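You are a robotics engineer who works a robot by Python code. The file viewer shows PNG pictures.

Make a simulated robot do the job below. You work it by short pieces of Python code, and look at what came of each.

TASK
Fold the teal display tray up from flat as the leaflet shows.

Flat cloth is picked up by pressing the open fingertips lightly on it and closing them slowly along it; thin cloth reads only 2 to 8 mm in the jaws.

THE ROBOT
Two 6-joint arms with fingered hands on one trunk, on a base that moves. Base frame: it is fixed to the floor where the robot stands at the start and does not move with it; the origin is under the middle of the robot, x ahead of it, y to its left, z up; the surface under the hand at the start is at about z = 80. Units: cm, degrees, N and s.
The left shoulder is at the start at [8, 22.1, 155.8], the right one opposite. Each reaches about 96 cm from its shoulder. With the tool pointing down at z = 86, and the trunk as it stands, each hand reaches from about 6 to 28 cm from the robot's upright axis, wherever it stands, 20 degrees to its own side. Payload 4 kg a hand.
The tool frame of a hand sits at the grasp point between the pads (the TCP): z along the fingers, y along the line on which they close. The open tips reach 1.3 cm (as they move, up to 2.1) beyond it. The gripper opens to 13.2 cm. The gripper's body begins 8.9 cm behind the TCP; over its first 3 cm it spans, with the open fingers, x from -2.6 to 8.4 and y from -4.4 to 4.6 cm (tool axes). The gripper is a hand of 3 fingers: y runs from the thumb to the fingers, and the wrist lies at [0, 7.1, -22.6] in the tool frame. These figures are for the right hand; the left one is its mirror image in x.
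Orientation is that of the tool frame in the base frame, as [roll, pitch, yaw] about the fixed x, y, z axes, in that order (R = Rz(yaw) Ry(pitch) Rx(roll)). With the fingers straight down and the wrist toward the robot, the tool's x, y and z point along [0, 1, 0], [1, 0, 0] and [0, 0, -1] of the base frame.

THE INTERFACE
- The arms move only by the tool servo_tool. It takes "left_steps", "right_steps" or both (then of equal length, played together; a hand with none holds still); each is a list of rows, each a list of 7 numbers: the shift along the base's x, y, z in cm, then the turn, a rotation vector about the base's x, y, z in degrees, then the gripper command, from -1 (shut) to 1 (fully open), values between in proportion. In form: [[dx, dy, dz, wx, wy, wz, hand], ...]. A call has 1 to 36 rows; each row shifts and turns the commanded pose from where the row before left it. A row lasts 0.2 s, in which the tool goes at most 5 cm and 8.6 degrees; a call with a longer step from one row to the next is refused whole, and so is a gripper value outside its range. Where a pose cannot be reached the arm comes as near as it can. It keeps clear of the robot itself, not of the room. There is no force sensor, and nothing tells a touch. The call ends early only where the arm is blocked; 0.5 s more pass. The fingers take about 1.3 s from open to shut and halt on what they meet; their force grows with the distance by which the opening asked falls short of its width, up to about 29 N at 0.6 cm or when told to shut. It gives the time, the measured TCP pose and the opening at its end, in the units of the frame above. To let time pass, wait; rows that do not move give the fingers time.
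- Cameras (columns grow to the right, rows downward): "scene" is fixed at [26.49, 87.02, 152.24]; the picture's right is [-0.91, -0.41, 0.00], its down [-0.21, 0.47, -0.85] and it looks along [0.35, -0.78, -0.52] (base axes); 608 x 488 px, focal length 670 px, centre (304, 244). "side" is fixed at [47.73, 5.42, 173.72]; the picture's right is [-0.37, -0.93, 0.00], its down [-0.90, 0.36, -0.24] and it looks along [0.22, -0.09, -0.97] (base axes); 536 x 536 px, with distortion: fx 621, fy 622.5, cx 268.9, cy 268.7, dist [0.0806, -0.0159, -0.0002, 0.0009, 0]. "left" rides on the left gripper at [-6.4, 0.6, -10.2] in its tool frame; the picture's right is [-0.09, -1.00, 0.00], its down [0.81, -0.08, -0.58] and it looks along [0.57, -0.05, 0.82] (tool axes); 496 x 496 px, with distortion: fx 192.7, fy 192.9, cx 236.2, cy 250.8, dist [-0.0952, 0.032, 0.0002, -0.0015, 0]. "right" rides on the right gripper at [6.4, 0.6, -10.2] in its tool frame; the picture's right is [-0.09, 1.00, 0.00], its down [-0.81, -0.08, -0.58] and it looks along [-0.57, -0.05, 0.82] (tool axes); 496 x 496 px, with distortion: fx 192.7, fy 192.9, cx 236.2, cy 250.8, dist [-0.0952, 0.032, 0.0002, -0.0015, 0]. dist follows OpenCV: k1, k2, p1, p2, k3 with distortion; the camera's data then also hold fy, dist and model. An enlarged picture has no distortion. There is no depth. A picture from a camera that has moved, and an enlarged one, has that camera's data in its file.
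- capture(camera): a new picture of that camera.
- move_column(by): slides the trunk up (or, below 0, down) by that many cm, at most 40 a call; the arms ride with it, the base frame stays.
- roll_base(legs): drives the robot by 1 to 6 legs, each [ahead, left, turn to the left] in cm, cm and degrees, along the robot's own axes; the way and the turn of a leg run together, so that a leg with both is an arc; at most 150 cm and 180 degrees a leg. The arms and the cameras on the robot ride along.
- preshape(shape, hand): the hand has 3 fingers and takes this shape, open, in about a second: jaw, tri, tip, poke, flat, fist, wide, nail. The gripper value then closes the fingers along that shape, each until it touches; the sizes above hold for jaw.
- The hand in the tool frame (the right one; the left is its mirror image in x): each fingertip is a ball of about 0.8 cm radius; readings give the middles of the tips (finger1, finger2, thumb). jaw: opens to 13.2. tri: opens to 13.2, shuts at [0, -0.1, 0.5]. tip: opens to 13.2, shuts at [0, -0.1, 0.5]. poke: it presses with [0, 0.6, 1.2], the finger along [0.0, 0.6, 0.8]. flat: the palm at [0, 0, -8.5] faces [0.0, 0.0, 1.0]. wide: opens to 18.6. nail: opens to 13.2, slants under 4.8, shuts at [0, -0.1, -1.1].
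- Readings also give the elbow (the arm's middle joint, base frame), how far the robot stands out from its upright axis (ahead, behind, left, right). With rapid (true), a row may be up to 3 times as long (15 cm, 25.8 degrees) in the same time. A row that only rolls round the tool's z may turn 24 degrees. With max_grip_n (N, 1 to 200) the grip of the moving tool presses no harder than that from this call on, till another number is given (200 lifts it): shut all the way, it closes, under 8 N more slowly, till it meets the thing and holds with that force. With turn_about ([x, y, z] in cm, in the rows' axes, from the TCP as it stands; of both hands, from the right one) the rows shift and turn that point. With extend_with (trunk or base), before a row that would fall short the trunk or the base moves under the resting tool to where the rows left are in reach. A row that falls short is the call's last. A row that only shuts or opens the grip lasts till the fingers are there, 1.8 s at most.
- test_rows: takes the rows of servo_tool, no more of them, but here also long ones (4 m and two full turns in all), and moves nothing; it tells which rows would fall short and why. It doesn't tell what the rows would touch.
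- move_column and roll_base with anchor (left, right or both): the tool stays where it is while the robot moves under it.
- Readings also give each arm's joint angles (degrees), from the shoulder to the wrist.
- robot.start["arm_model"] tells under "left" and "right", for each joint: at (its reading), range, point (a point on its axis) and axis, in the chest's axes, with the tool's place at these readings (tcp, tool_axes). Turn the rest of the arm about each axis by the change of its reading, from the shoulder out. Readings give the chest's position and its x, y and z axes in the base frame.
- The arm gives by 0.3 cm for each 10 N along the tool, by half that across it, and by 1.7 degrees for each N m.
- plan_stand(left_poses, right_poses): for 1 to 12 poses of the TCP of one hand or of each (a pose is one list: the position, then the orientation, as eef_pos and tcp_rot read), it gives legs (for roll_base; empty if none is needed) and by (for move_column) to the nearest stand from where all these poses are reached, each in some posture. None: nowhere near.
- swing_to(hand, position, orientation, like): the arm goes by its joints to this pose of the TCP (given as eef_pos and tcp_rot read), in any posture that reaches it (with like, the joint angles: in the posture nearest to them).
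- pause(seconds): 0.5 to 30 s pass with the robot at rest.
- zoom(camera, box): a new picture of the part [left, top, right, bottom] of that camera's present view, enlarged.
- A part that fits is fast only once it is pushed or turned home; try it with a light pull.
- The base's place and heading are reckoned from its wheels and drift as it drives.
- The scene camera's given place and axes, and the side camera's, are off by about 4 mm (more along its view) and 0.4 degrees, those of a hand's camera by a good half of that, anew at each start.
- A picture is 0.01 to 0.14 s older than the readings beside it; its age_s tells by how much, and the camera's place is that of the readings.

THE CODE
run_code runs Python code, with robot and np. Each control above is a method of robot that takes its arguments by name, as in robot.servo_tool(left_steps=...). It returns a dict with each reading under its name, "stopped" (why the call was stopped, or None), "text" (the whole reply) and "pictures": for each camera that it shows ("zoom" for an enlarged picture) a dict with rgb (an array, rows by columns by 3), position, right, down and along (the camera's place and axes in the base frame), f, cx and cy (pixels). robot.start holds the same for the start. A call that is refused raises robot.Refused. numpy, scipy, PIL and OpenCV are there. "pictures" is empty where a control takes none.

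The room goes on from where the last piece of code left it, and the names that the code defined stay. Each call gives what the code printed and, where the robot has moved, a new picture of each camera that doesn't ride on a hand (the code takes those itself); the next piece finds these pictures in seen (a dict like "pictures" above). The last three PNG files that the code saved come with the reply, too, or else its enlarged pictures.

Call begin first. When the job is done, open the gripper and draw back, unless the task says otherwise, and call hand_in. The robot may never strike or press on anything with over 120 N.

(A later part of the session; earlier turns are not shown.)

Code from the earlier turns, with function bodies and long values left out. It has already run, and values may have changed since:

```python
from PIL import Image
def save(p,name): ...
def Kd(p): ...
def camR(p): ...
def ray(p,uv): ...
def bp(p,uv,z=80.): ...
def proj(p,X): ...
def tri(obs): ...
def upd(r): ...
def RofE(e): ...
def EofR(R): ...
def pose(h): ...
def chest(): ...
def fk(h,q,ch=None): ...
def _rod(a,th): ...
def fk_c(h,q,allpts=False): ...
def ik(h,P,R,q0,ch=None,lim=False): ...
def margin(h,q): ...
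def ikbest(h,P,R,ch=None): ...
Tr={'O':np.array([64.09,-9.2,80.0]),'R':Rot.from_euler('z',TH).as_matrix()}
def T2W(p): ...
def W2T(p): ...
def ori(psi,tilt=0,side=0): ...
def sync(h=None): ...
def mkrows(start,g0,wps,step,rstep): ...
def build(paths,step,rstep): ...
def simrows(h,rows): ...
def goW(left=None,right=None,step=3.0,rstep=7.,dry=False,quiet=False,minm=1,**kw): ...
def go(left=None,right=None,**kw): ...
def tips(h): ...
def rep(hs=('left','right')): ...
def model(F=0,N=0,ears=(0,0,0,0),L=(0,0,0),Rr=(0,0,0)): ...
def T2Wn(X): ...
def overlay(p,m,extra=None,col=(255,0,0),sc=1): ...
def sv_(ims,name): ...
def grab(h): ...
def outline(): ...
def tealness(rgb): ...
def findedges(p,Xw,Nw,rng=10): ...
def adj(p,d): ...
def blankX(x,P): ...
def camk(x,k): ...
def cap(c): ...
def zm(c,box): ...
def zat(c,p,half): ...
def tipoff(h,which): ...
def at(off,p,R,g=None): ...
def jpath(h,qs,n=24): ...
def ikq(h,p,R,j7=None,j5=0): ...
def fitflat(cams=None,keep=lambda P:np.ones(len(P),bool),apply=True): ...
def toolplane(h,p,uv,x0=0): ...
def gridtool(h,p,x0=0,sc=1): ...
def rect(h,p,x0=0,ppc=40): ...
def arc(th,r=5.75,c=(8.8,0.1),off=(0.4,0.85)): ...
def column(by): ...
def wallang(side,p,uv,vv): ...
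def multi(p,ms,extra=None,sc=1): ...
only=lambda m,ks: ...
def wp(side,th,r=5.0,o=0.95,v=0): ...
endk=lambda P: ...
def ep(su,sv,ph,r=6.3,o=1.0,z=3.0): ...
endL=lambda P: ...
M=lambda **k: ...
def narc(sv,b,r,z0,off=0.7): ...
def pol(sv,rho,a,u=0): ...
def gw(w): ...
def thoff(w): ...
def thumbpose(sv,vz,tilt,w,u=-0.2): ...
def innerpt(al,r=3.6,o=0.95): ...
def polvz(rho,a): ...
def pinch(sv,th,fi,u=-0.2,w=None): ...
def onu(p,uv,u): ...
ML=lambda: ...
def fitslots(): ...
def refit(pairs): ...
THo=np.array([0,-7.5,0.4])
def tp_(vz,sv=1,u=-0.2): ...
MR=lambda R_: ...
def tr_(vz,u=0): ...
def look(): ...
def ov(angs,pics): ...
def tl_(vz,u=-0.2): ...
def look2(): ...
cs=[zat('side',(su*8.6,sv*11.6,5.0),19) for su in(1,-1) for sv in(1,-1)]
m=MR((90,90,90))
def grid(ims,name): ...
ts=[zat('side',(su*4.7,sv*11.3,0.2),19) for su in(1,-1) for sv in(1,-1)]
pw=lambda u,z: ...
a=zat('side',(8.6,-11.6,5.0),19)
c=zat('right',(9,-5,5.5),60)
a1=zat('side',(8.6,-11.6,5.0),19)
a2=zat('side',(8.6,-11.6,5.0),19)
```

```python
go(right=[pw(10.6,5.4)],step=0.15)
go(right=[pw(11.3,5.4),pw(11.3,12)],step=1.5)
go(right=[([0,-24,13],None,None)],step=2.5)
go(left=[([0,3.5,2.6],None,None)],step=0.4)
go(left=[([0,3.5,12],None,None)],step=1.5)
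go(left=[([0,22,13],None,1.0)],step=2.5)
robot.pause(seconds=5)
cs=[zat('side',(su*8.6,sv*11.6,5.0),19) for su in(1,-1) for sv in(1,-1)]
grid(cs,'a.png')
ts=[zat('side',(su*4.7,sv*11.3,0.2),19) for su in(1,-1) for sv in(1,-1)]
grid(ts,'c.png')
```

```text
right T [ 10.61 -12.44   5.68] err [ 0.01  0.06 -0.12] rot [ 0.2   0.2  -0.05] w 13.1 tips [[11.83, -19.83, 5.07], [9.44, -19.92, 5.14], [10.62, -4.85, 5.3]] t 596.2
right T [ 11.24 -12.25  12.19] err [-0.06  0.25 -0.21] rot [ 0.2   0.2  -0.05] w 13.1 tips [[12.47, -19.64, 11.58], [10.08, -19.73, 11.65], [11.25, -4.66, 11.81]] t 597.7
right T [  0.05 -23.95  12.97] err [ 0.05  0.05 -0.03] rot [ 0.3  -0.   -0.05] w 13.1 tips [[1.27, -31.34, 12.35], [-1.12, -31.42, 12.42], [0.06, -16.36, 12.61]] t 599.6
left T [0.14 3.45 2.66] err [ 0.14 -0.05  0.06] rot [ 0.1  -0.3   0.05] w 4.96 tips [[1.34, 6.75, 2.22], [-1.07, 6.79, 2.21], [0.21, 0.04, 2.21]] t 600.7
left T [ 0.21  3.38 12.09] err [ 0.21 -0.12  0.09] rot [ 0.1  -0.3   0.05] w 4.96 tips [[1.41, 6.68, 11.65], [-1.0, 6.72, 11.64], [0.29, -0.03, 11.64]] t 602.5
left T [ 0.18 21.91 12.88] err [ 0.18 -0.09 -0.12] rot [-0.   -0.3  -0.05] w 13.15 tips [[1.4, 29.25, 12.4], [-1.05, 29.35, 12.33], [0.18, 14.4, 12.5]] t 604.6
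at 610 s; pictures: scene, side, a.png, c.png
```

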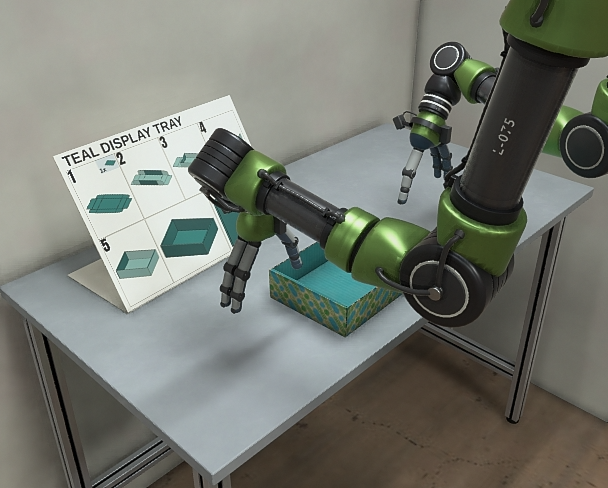

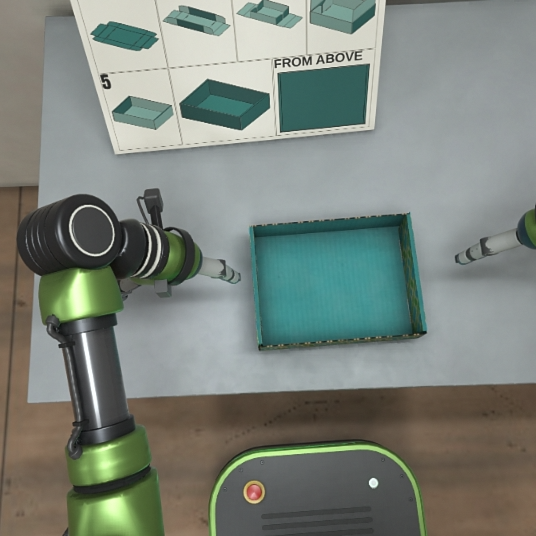

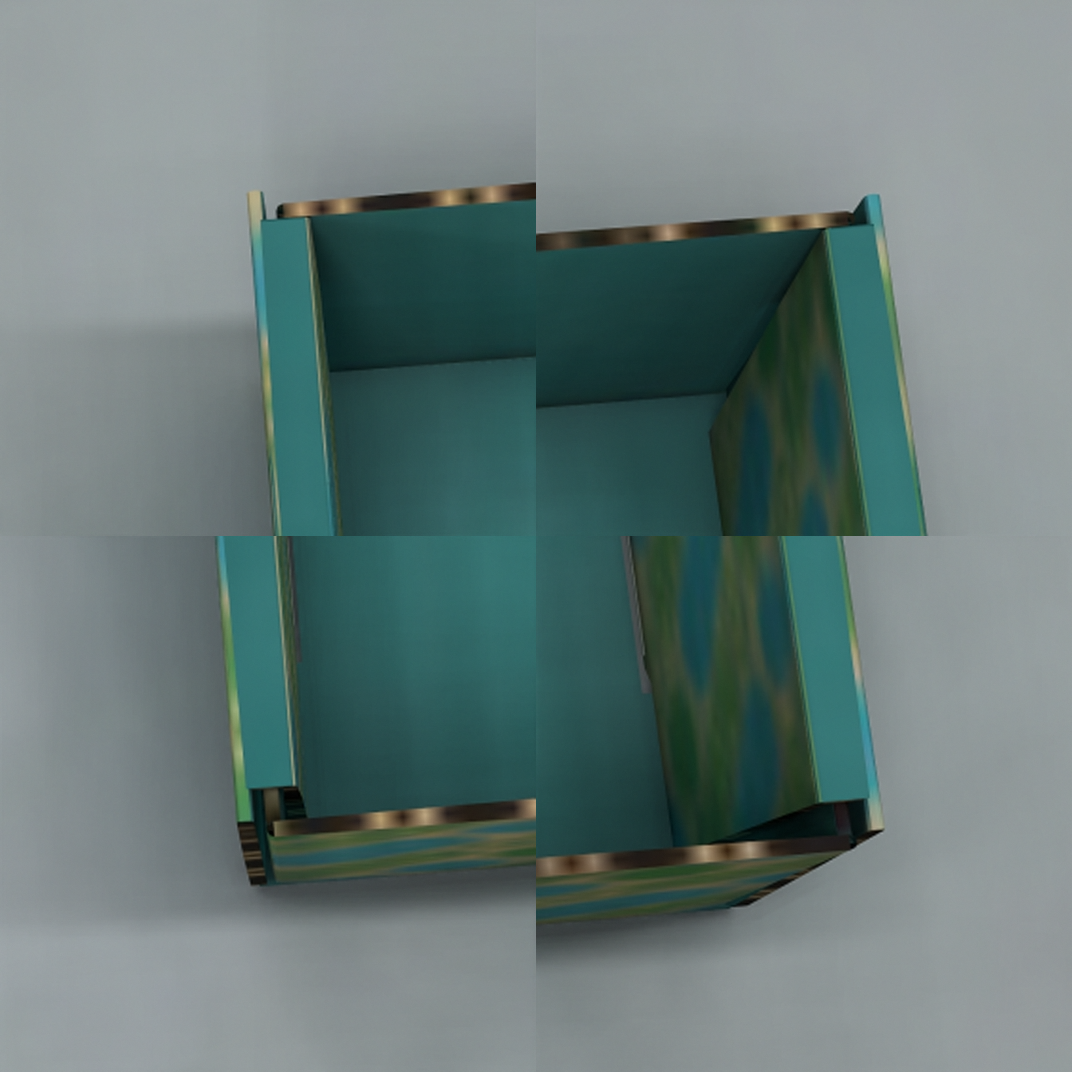

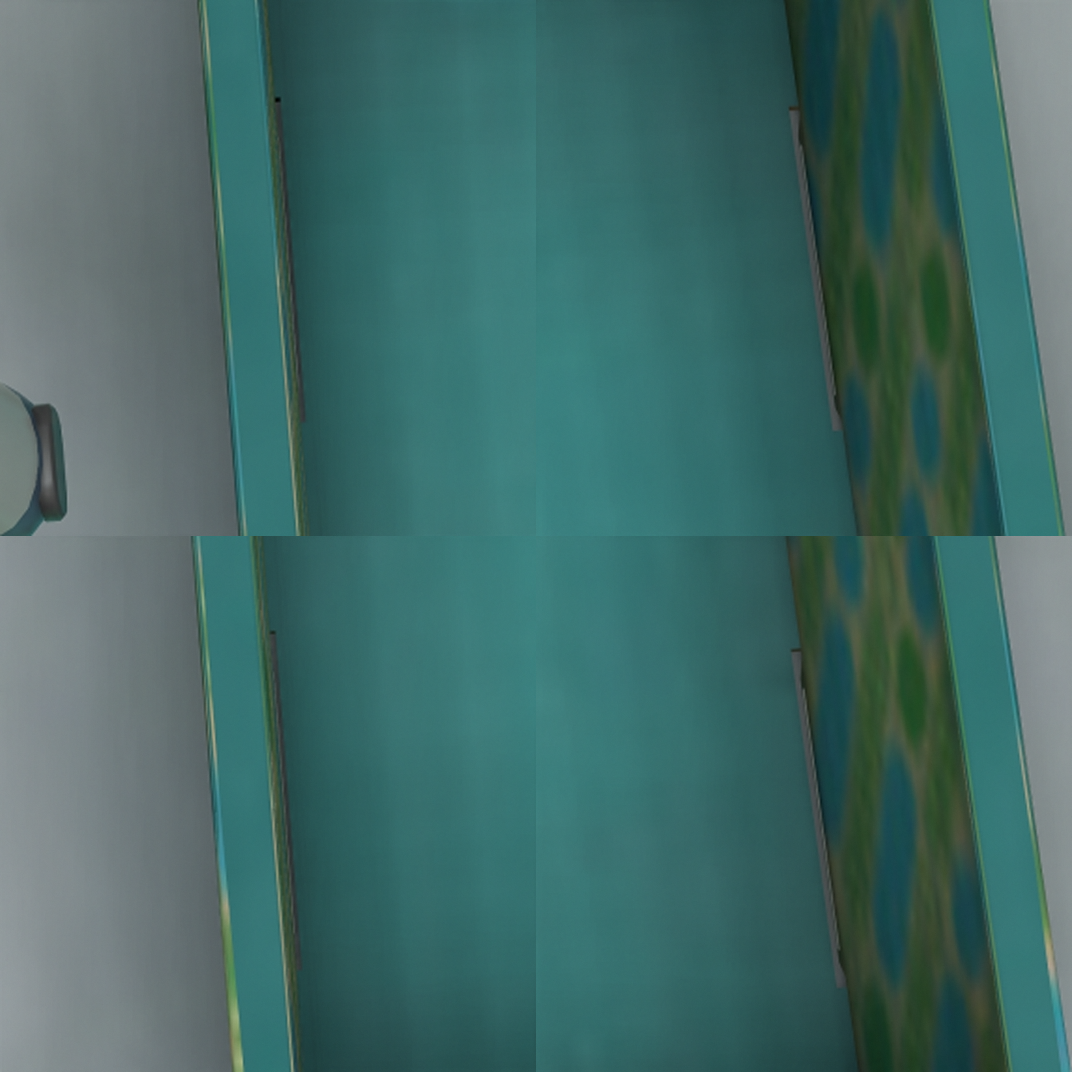

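```python
for z in (20,17,14):
    try:
        go(left=[([-8,30,z],None,1.0)],right=[([-8,-30,z],None,1.0)],step=2.0); break
    except Exception as ex: print(z,ex)
robot.pause(seconds=25)
e=zat('side',(0,0,3),120); h=zat('scene',(0,0,3),110)
sv_([e,h],'a.png')
ts=[zat('side',(su*4.7,sv*11.3,0.2),19) for su in(1,-1) for sv in(1,-1)]
grid(ts,'c.png')
sv_([robot.start['pictures']['side']['rgb'],cap('side')['rgb']],'b.png')
```

```text
left rows 7 margin -7.2 [  21.13   -1.87    0.    117.35   45.35 -122.18   92.48]
20 reach
left rows 6 margin -3.5 [  21.13   -3.21    0.    113.57   43.26 -118.51   88.33]
17 reach
left rows 6 margin 0.2 [  21.13   -4.14    0.    109.43   41.54 -114.77   84.51]
14 reach
at 635 s; pictures: scene, side, a.png, c.png, b.png
```

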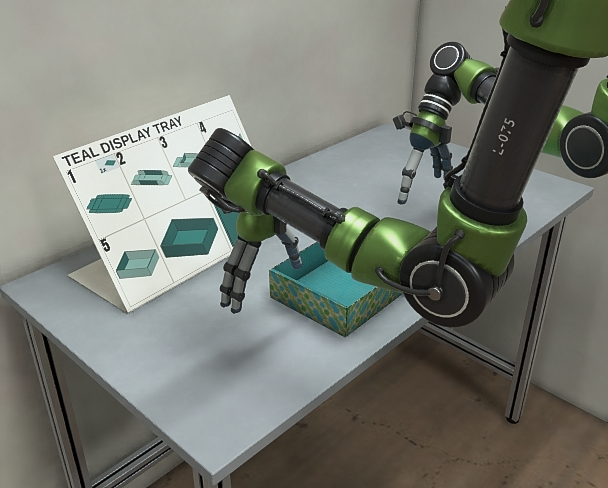

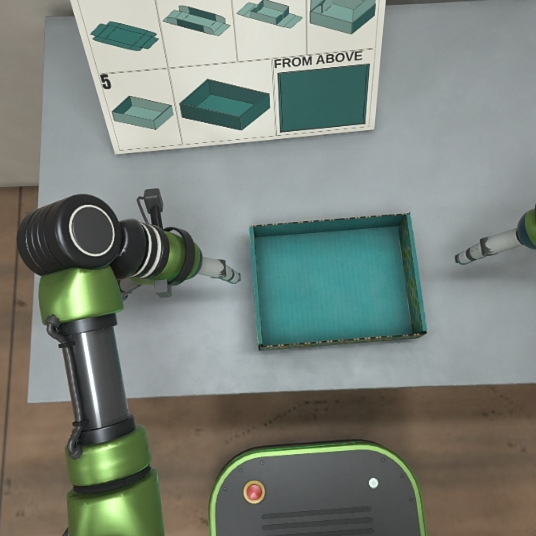

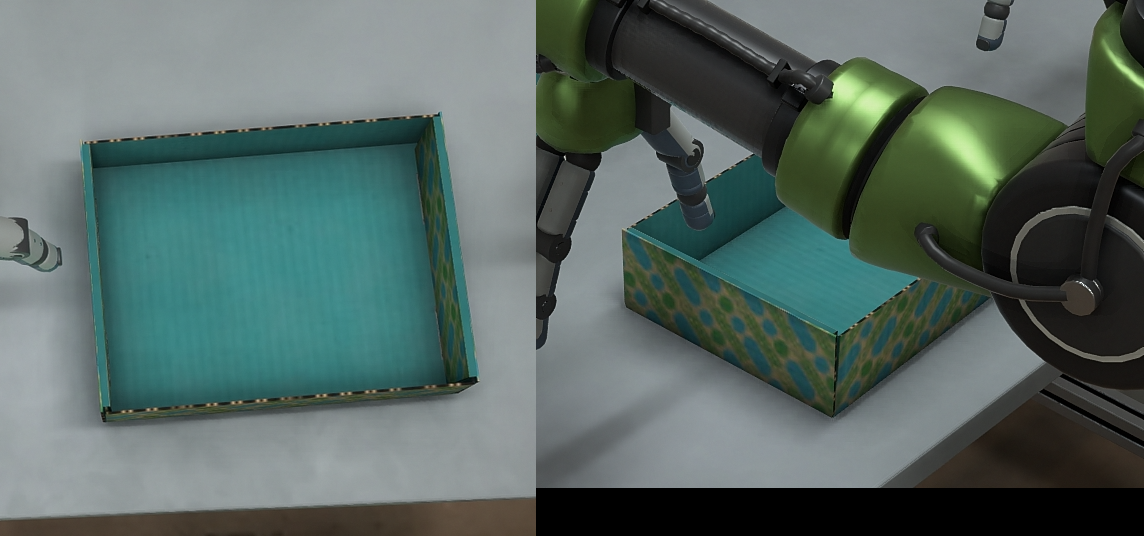

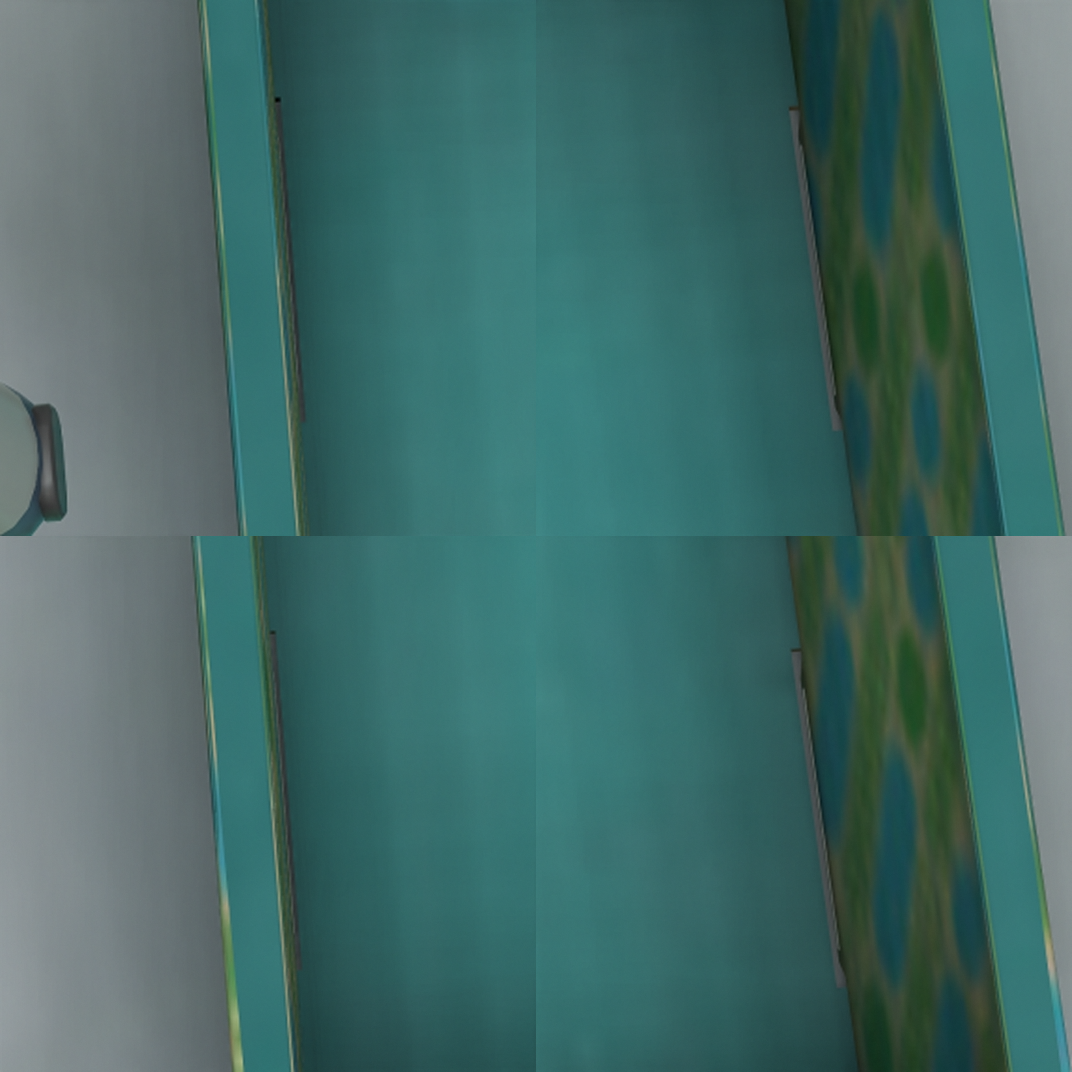

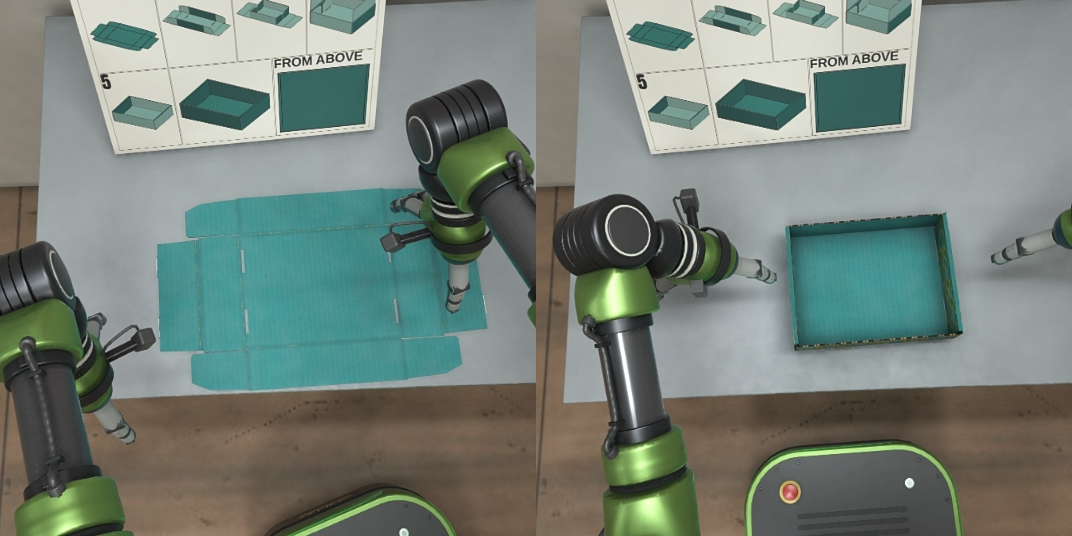

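```python
try:
    go(left=[([0,28,13],None,1.0)],right=[([0,-29,13],None,1.0)],step=2.0)
except Exception as ex: print(ex)
r=robot.move_column(by=10); upd(r); print(r['stopped'])
robot.pause(seconds=2); rep()
e=zat('side',(0,0,3),120); h=zat('scene',(0,0,3),110)
sv_([e,h],'a.png')
```

```text
left T [ 0.23 28.06 12.97] err [ 0.23  0.06 -0.03] rot [ 0.1  -0.3   0.05] w 13.15 tips [[1.43, 35.41, 12.51], [-1.02, 35.5, 12.43], [0.25, 20.55, 12.57]] t 635.7
right T [  0.26 -28.87  12.88] err [ 0.26  0.13 -0.12] rot [ 0.3   0.2  -0.25] w 13.1 tips [[1.45, -36.26, 12.25], [-0.94, -36.34, 12.33], [0.29, -21.27, 12.52]] t 635.7
None
left T [ 0.21 27.89 22.78] err [ 0.21 -0.11  9.78] rot [ 0.2  -0.2   0.05] w 13.15 tips [[1.41, 35.24, 22.33], [-1.04, 35.33, 22.26], [0.22, 20.38, 22.37]] t 637.5
right T [  0.2  -28.97  22.85] err [0.2  0.03 9.85] rot [ 0.2   0.2  -0.25] w 13.1 tips [[1.4, -36.36, 22.24], [-0.99, -36.44, 22.31], [0.23, -21.38, 22.47]] t 637.5
at 640 s; pictures: scene, side, a.png
```

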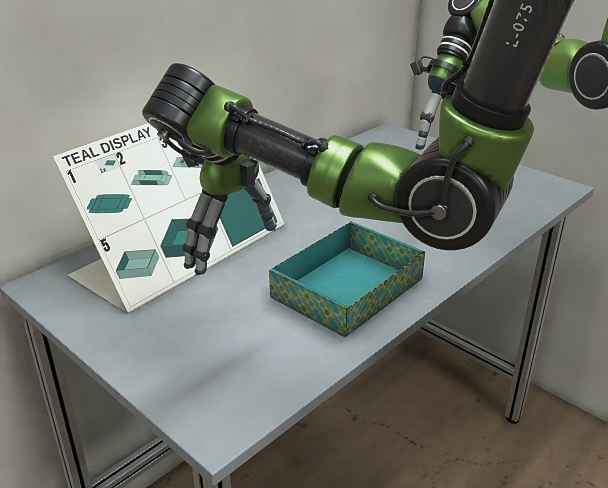

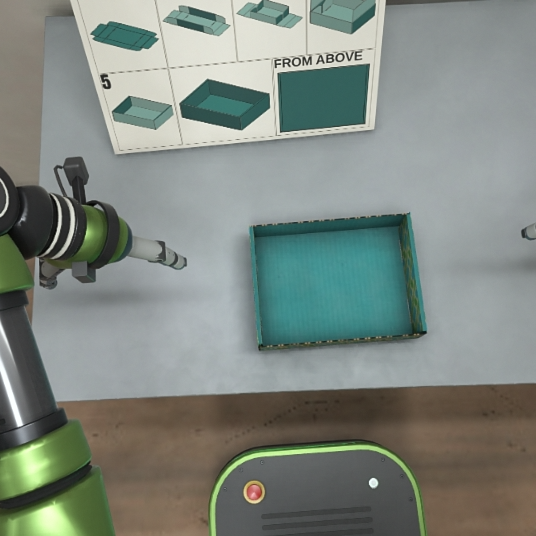

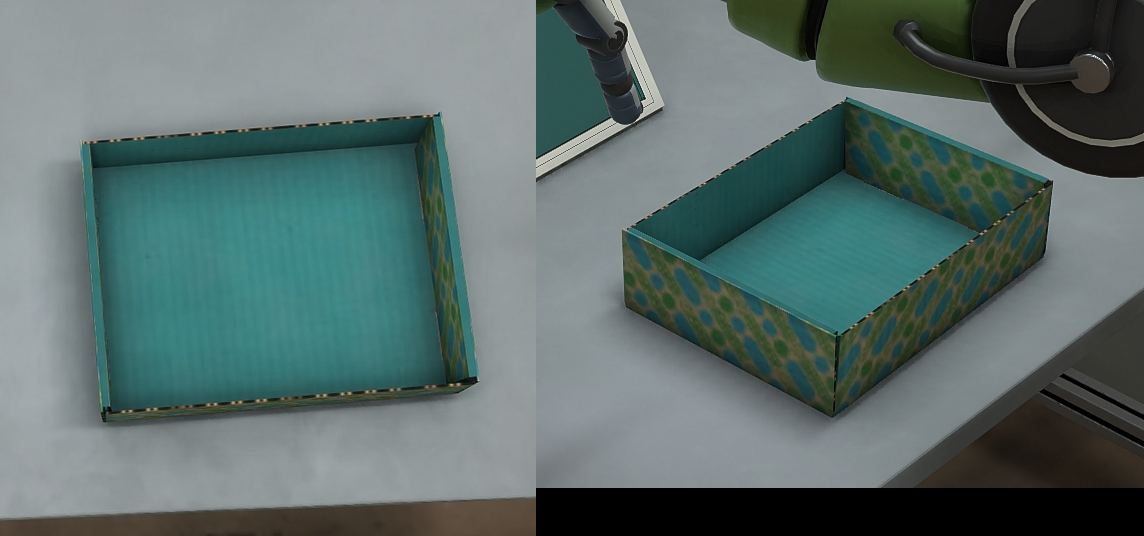

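Request:
hand_in()

```text
Handed in.
```

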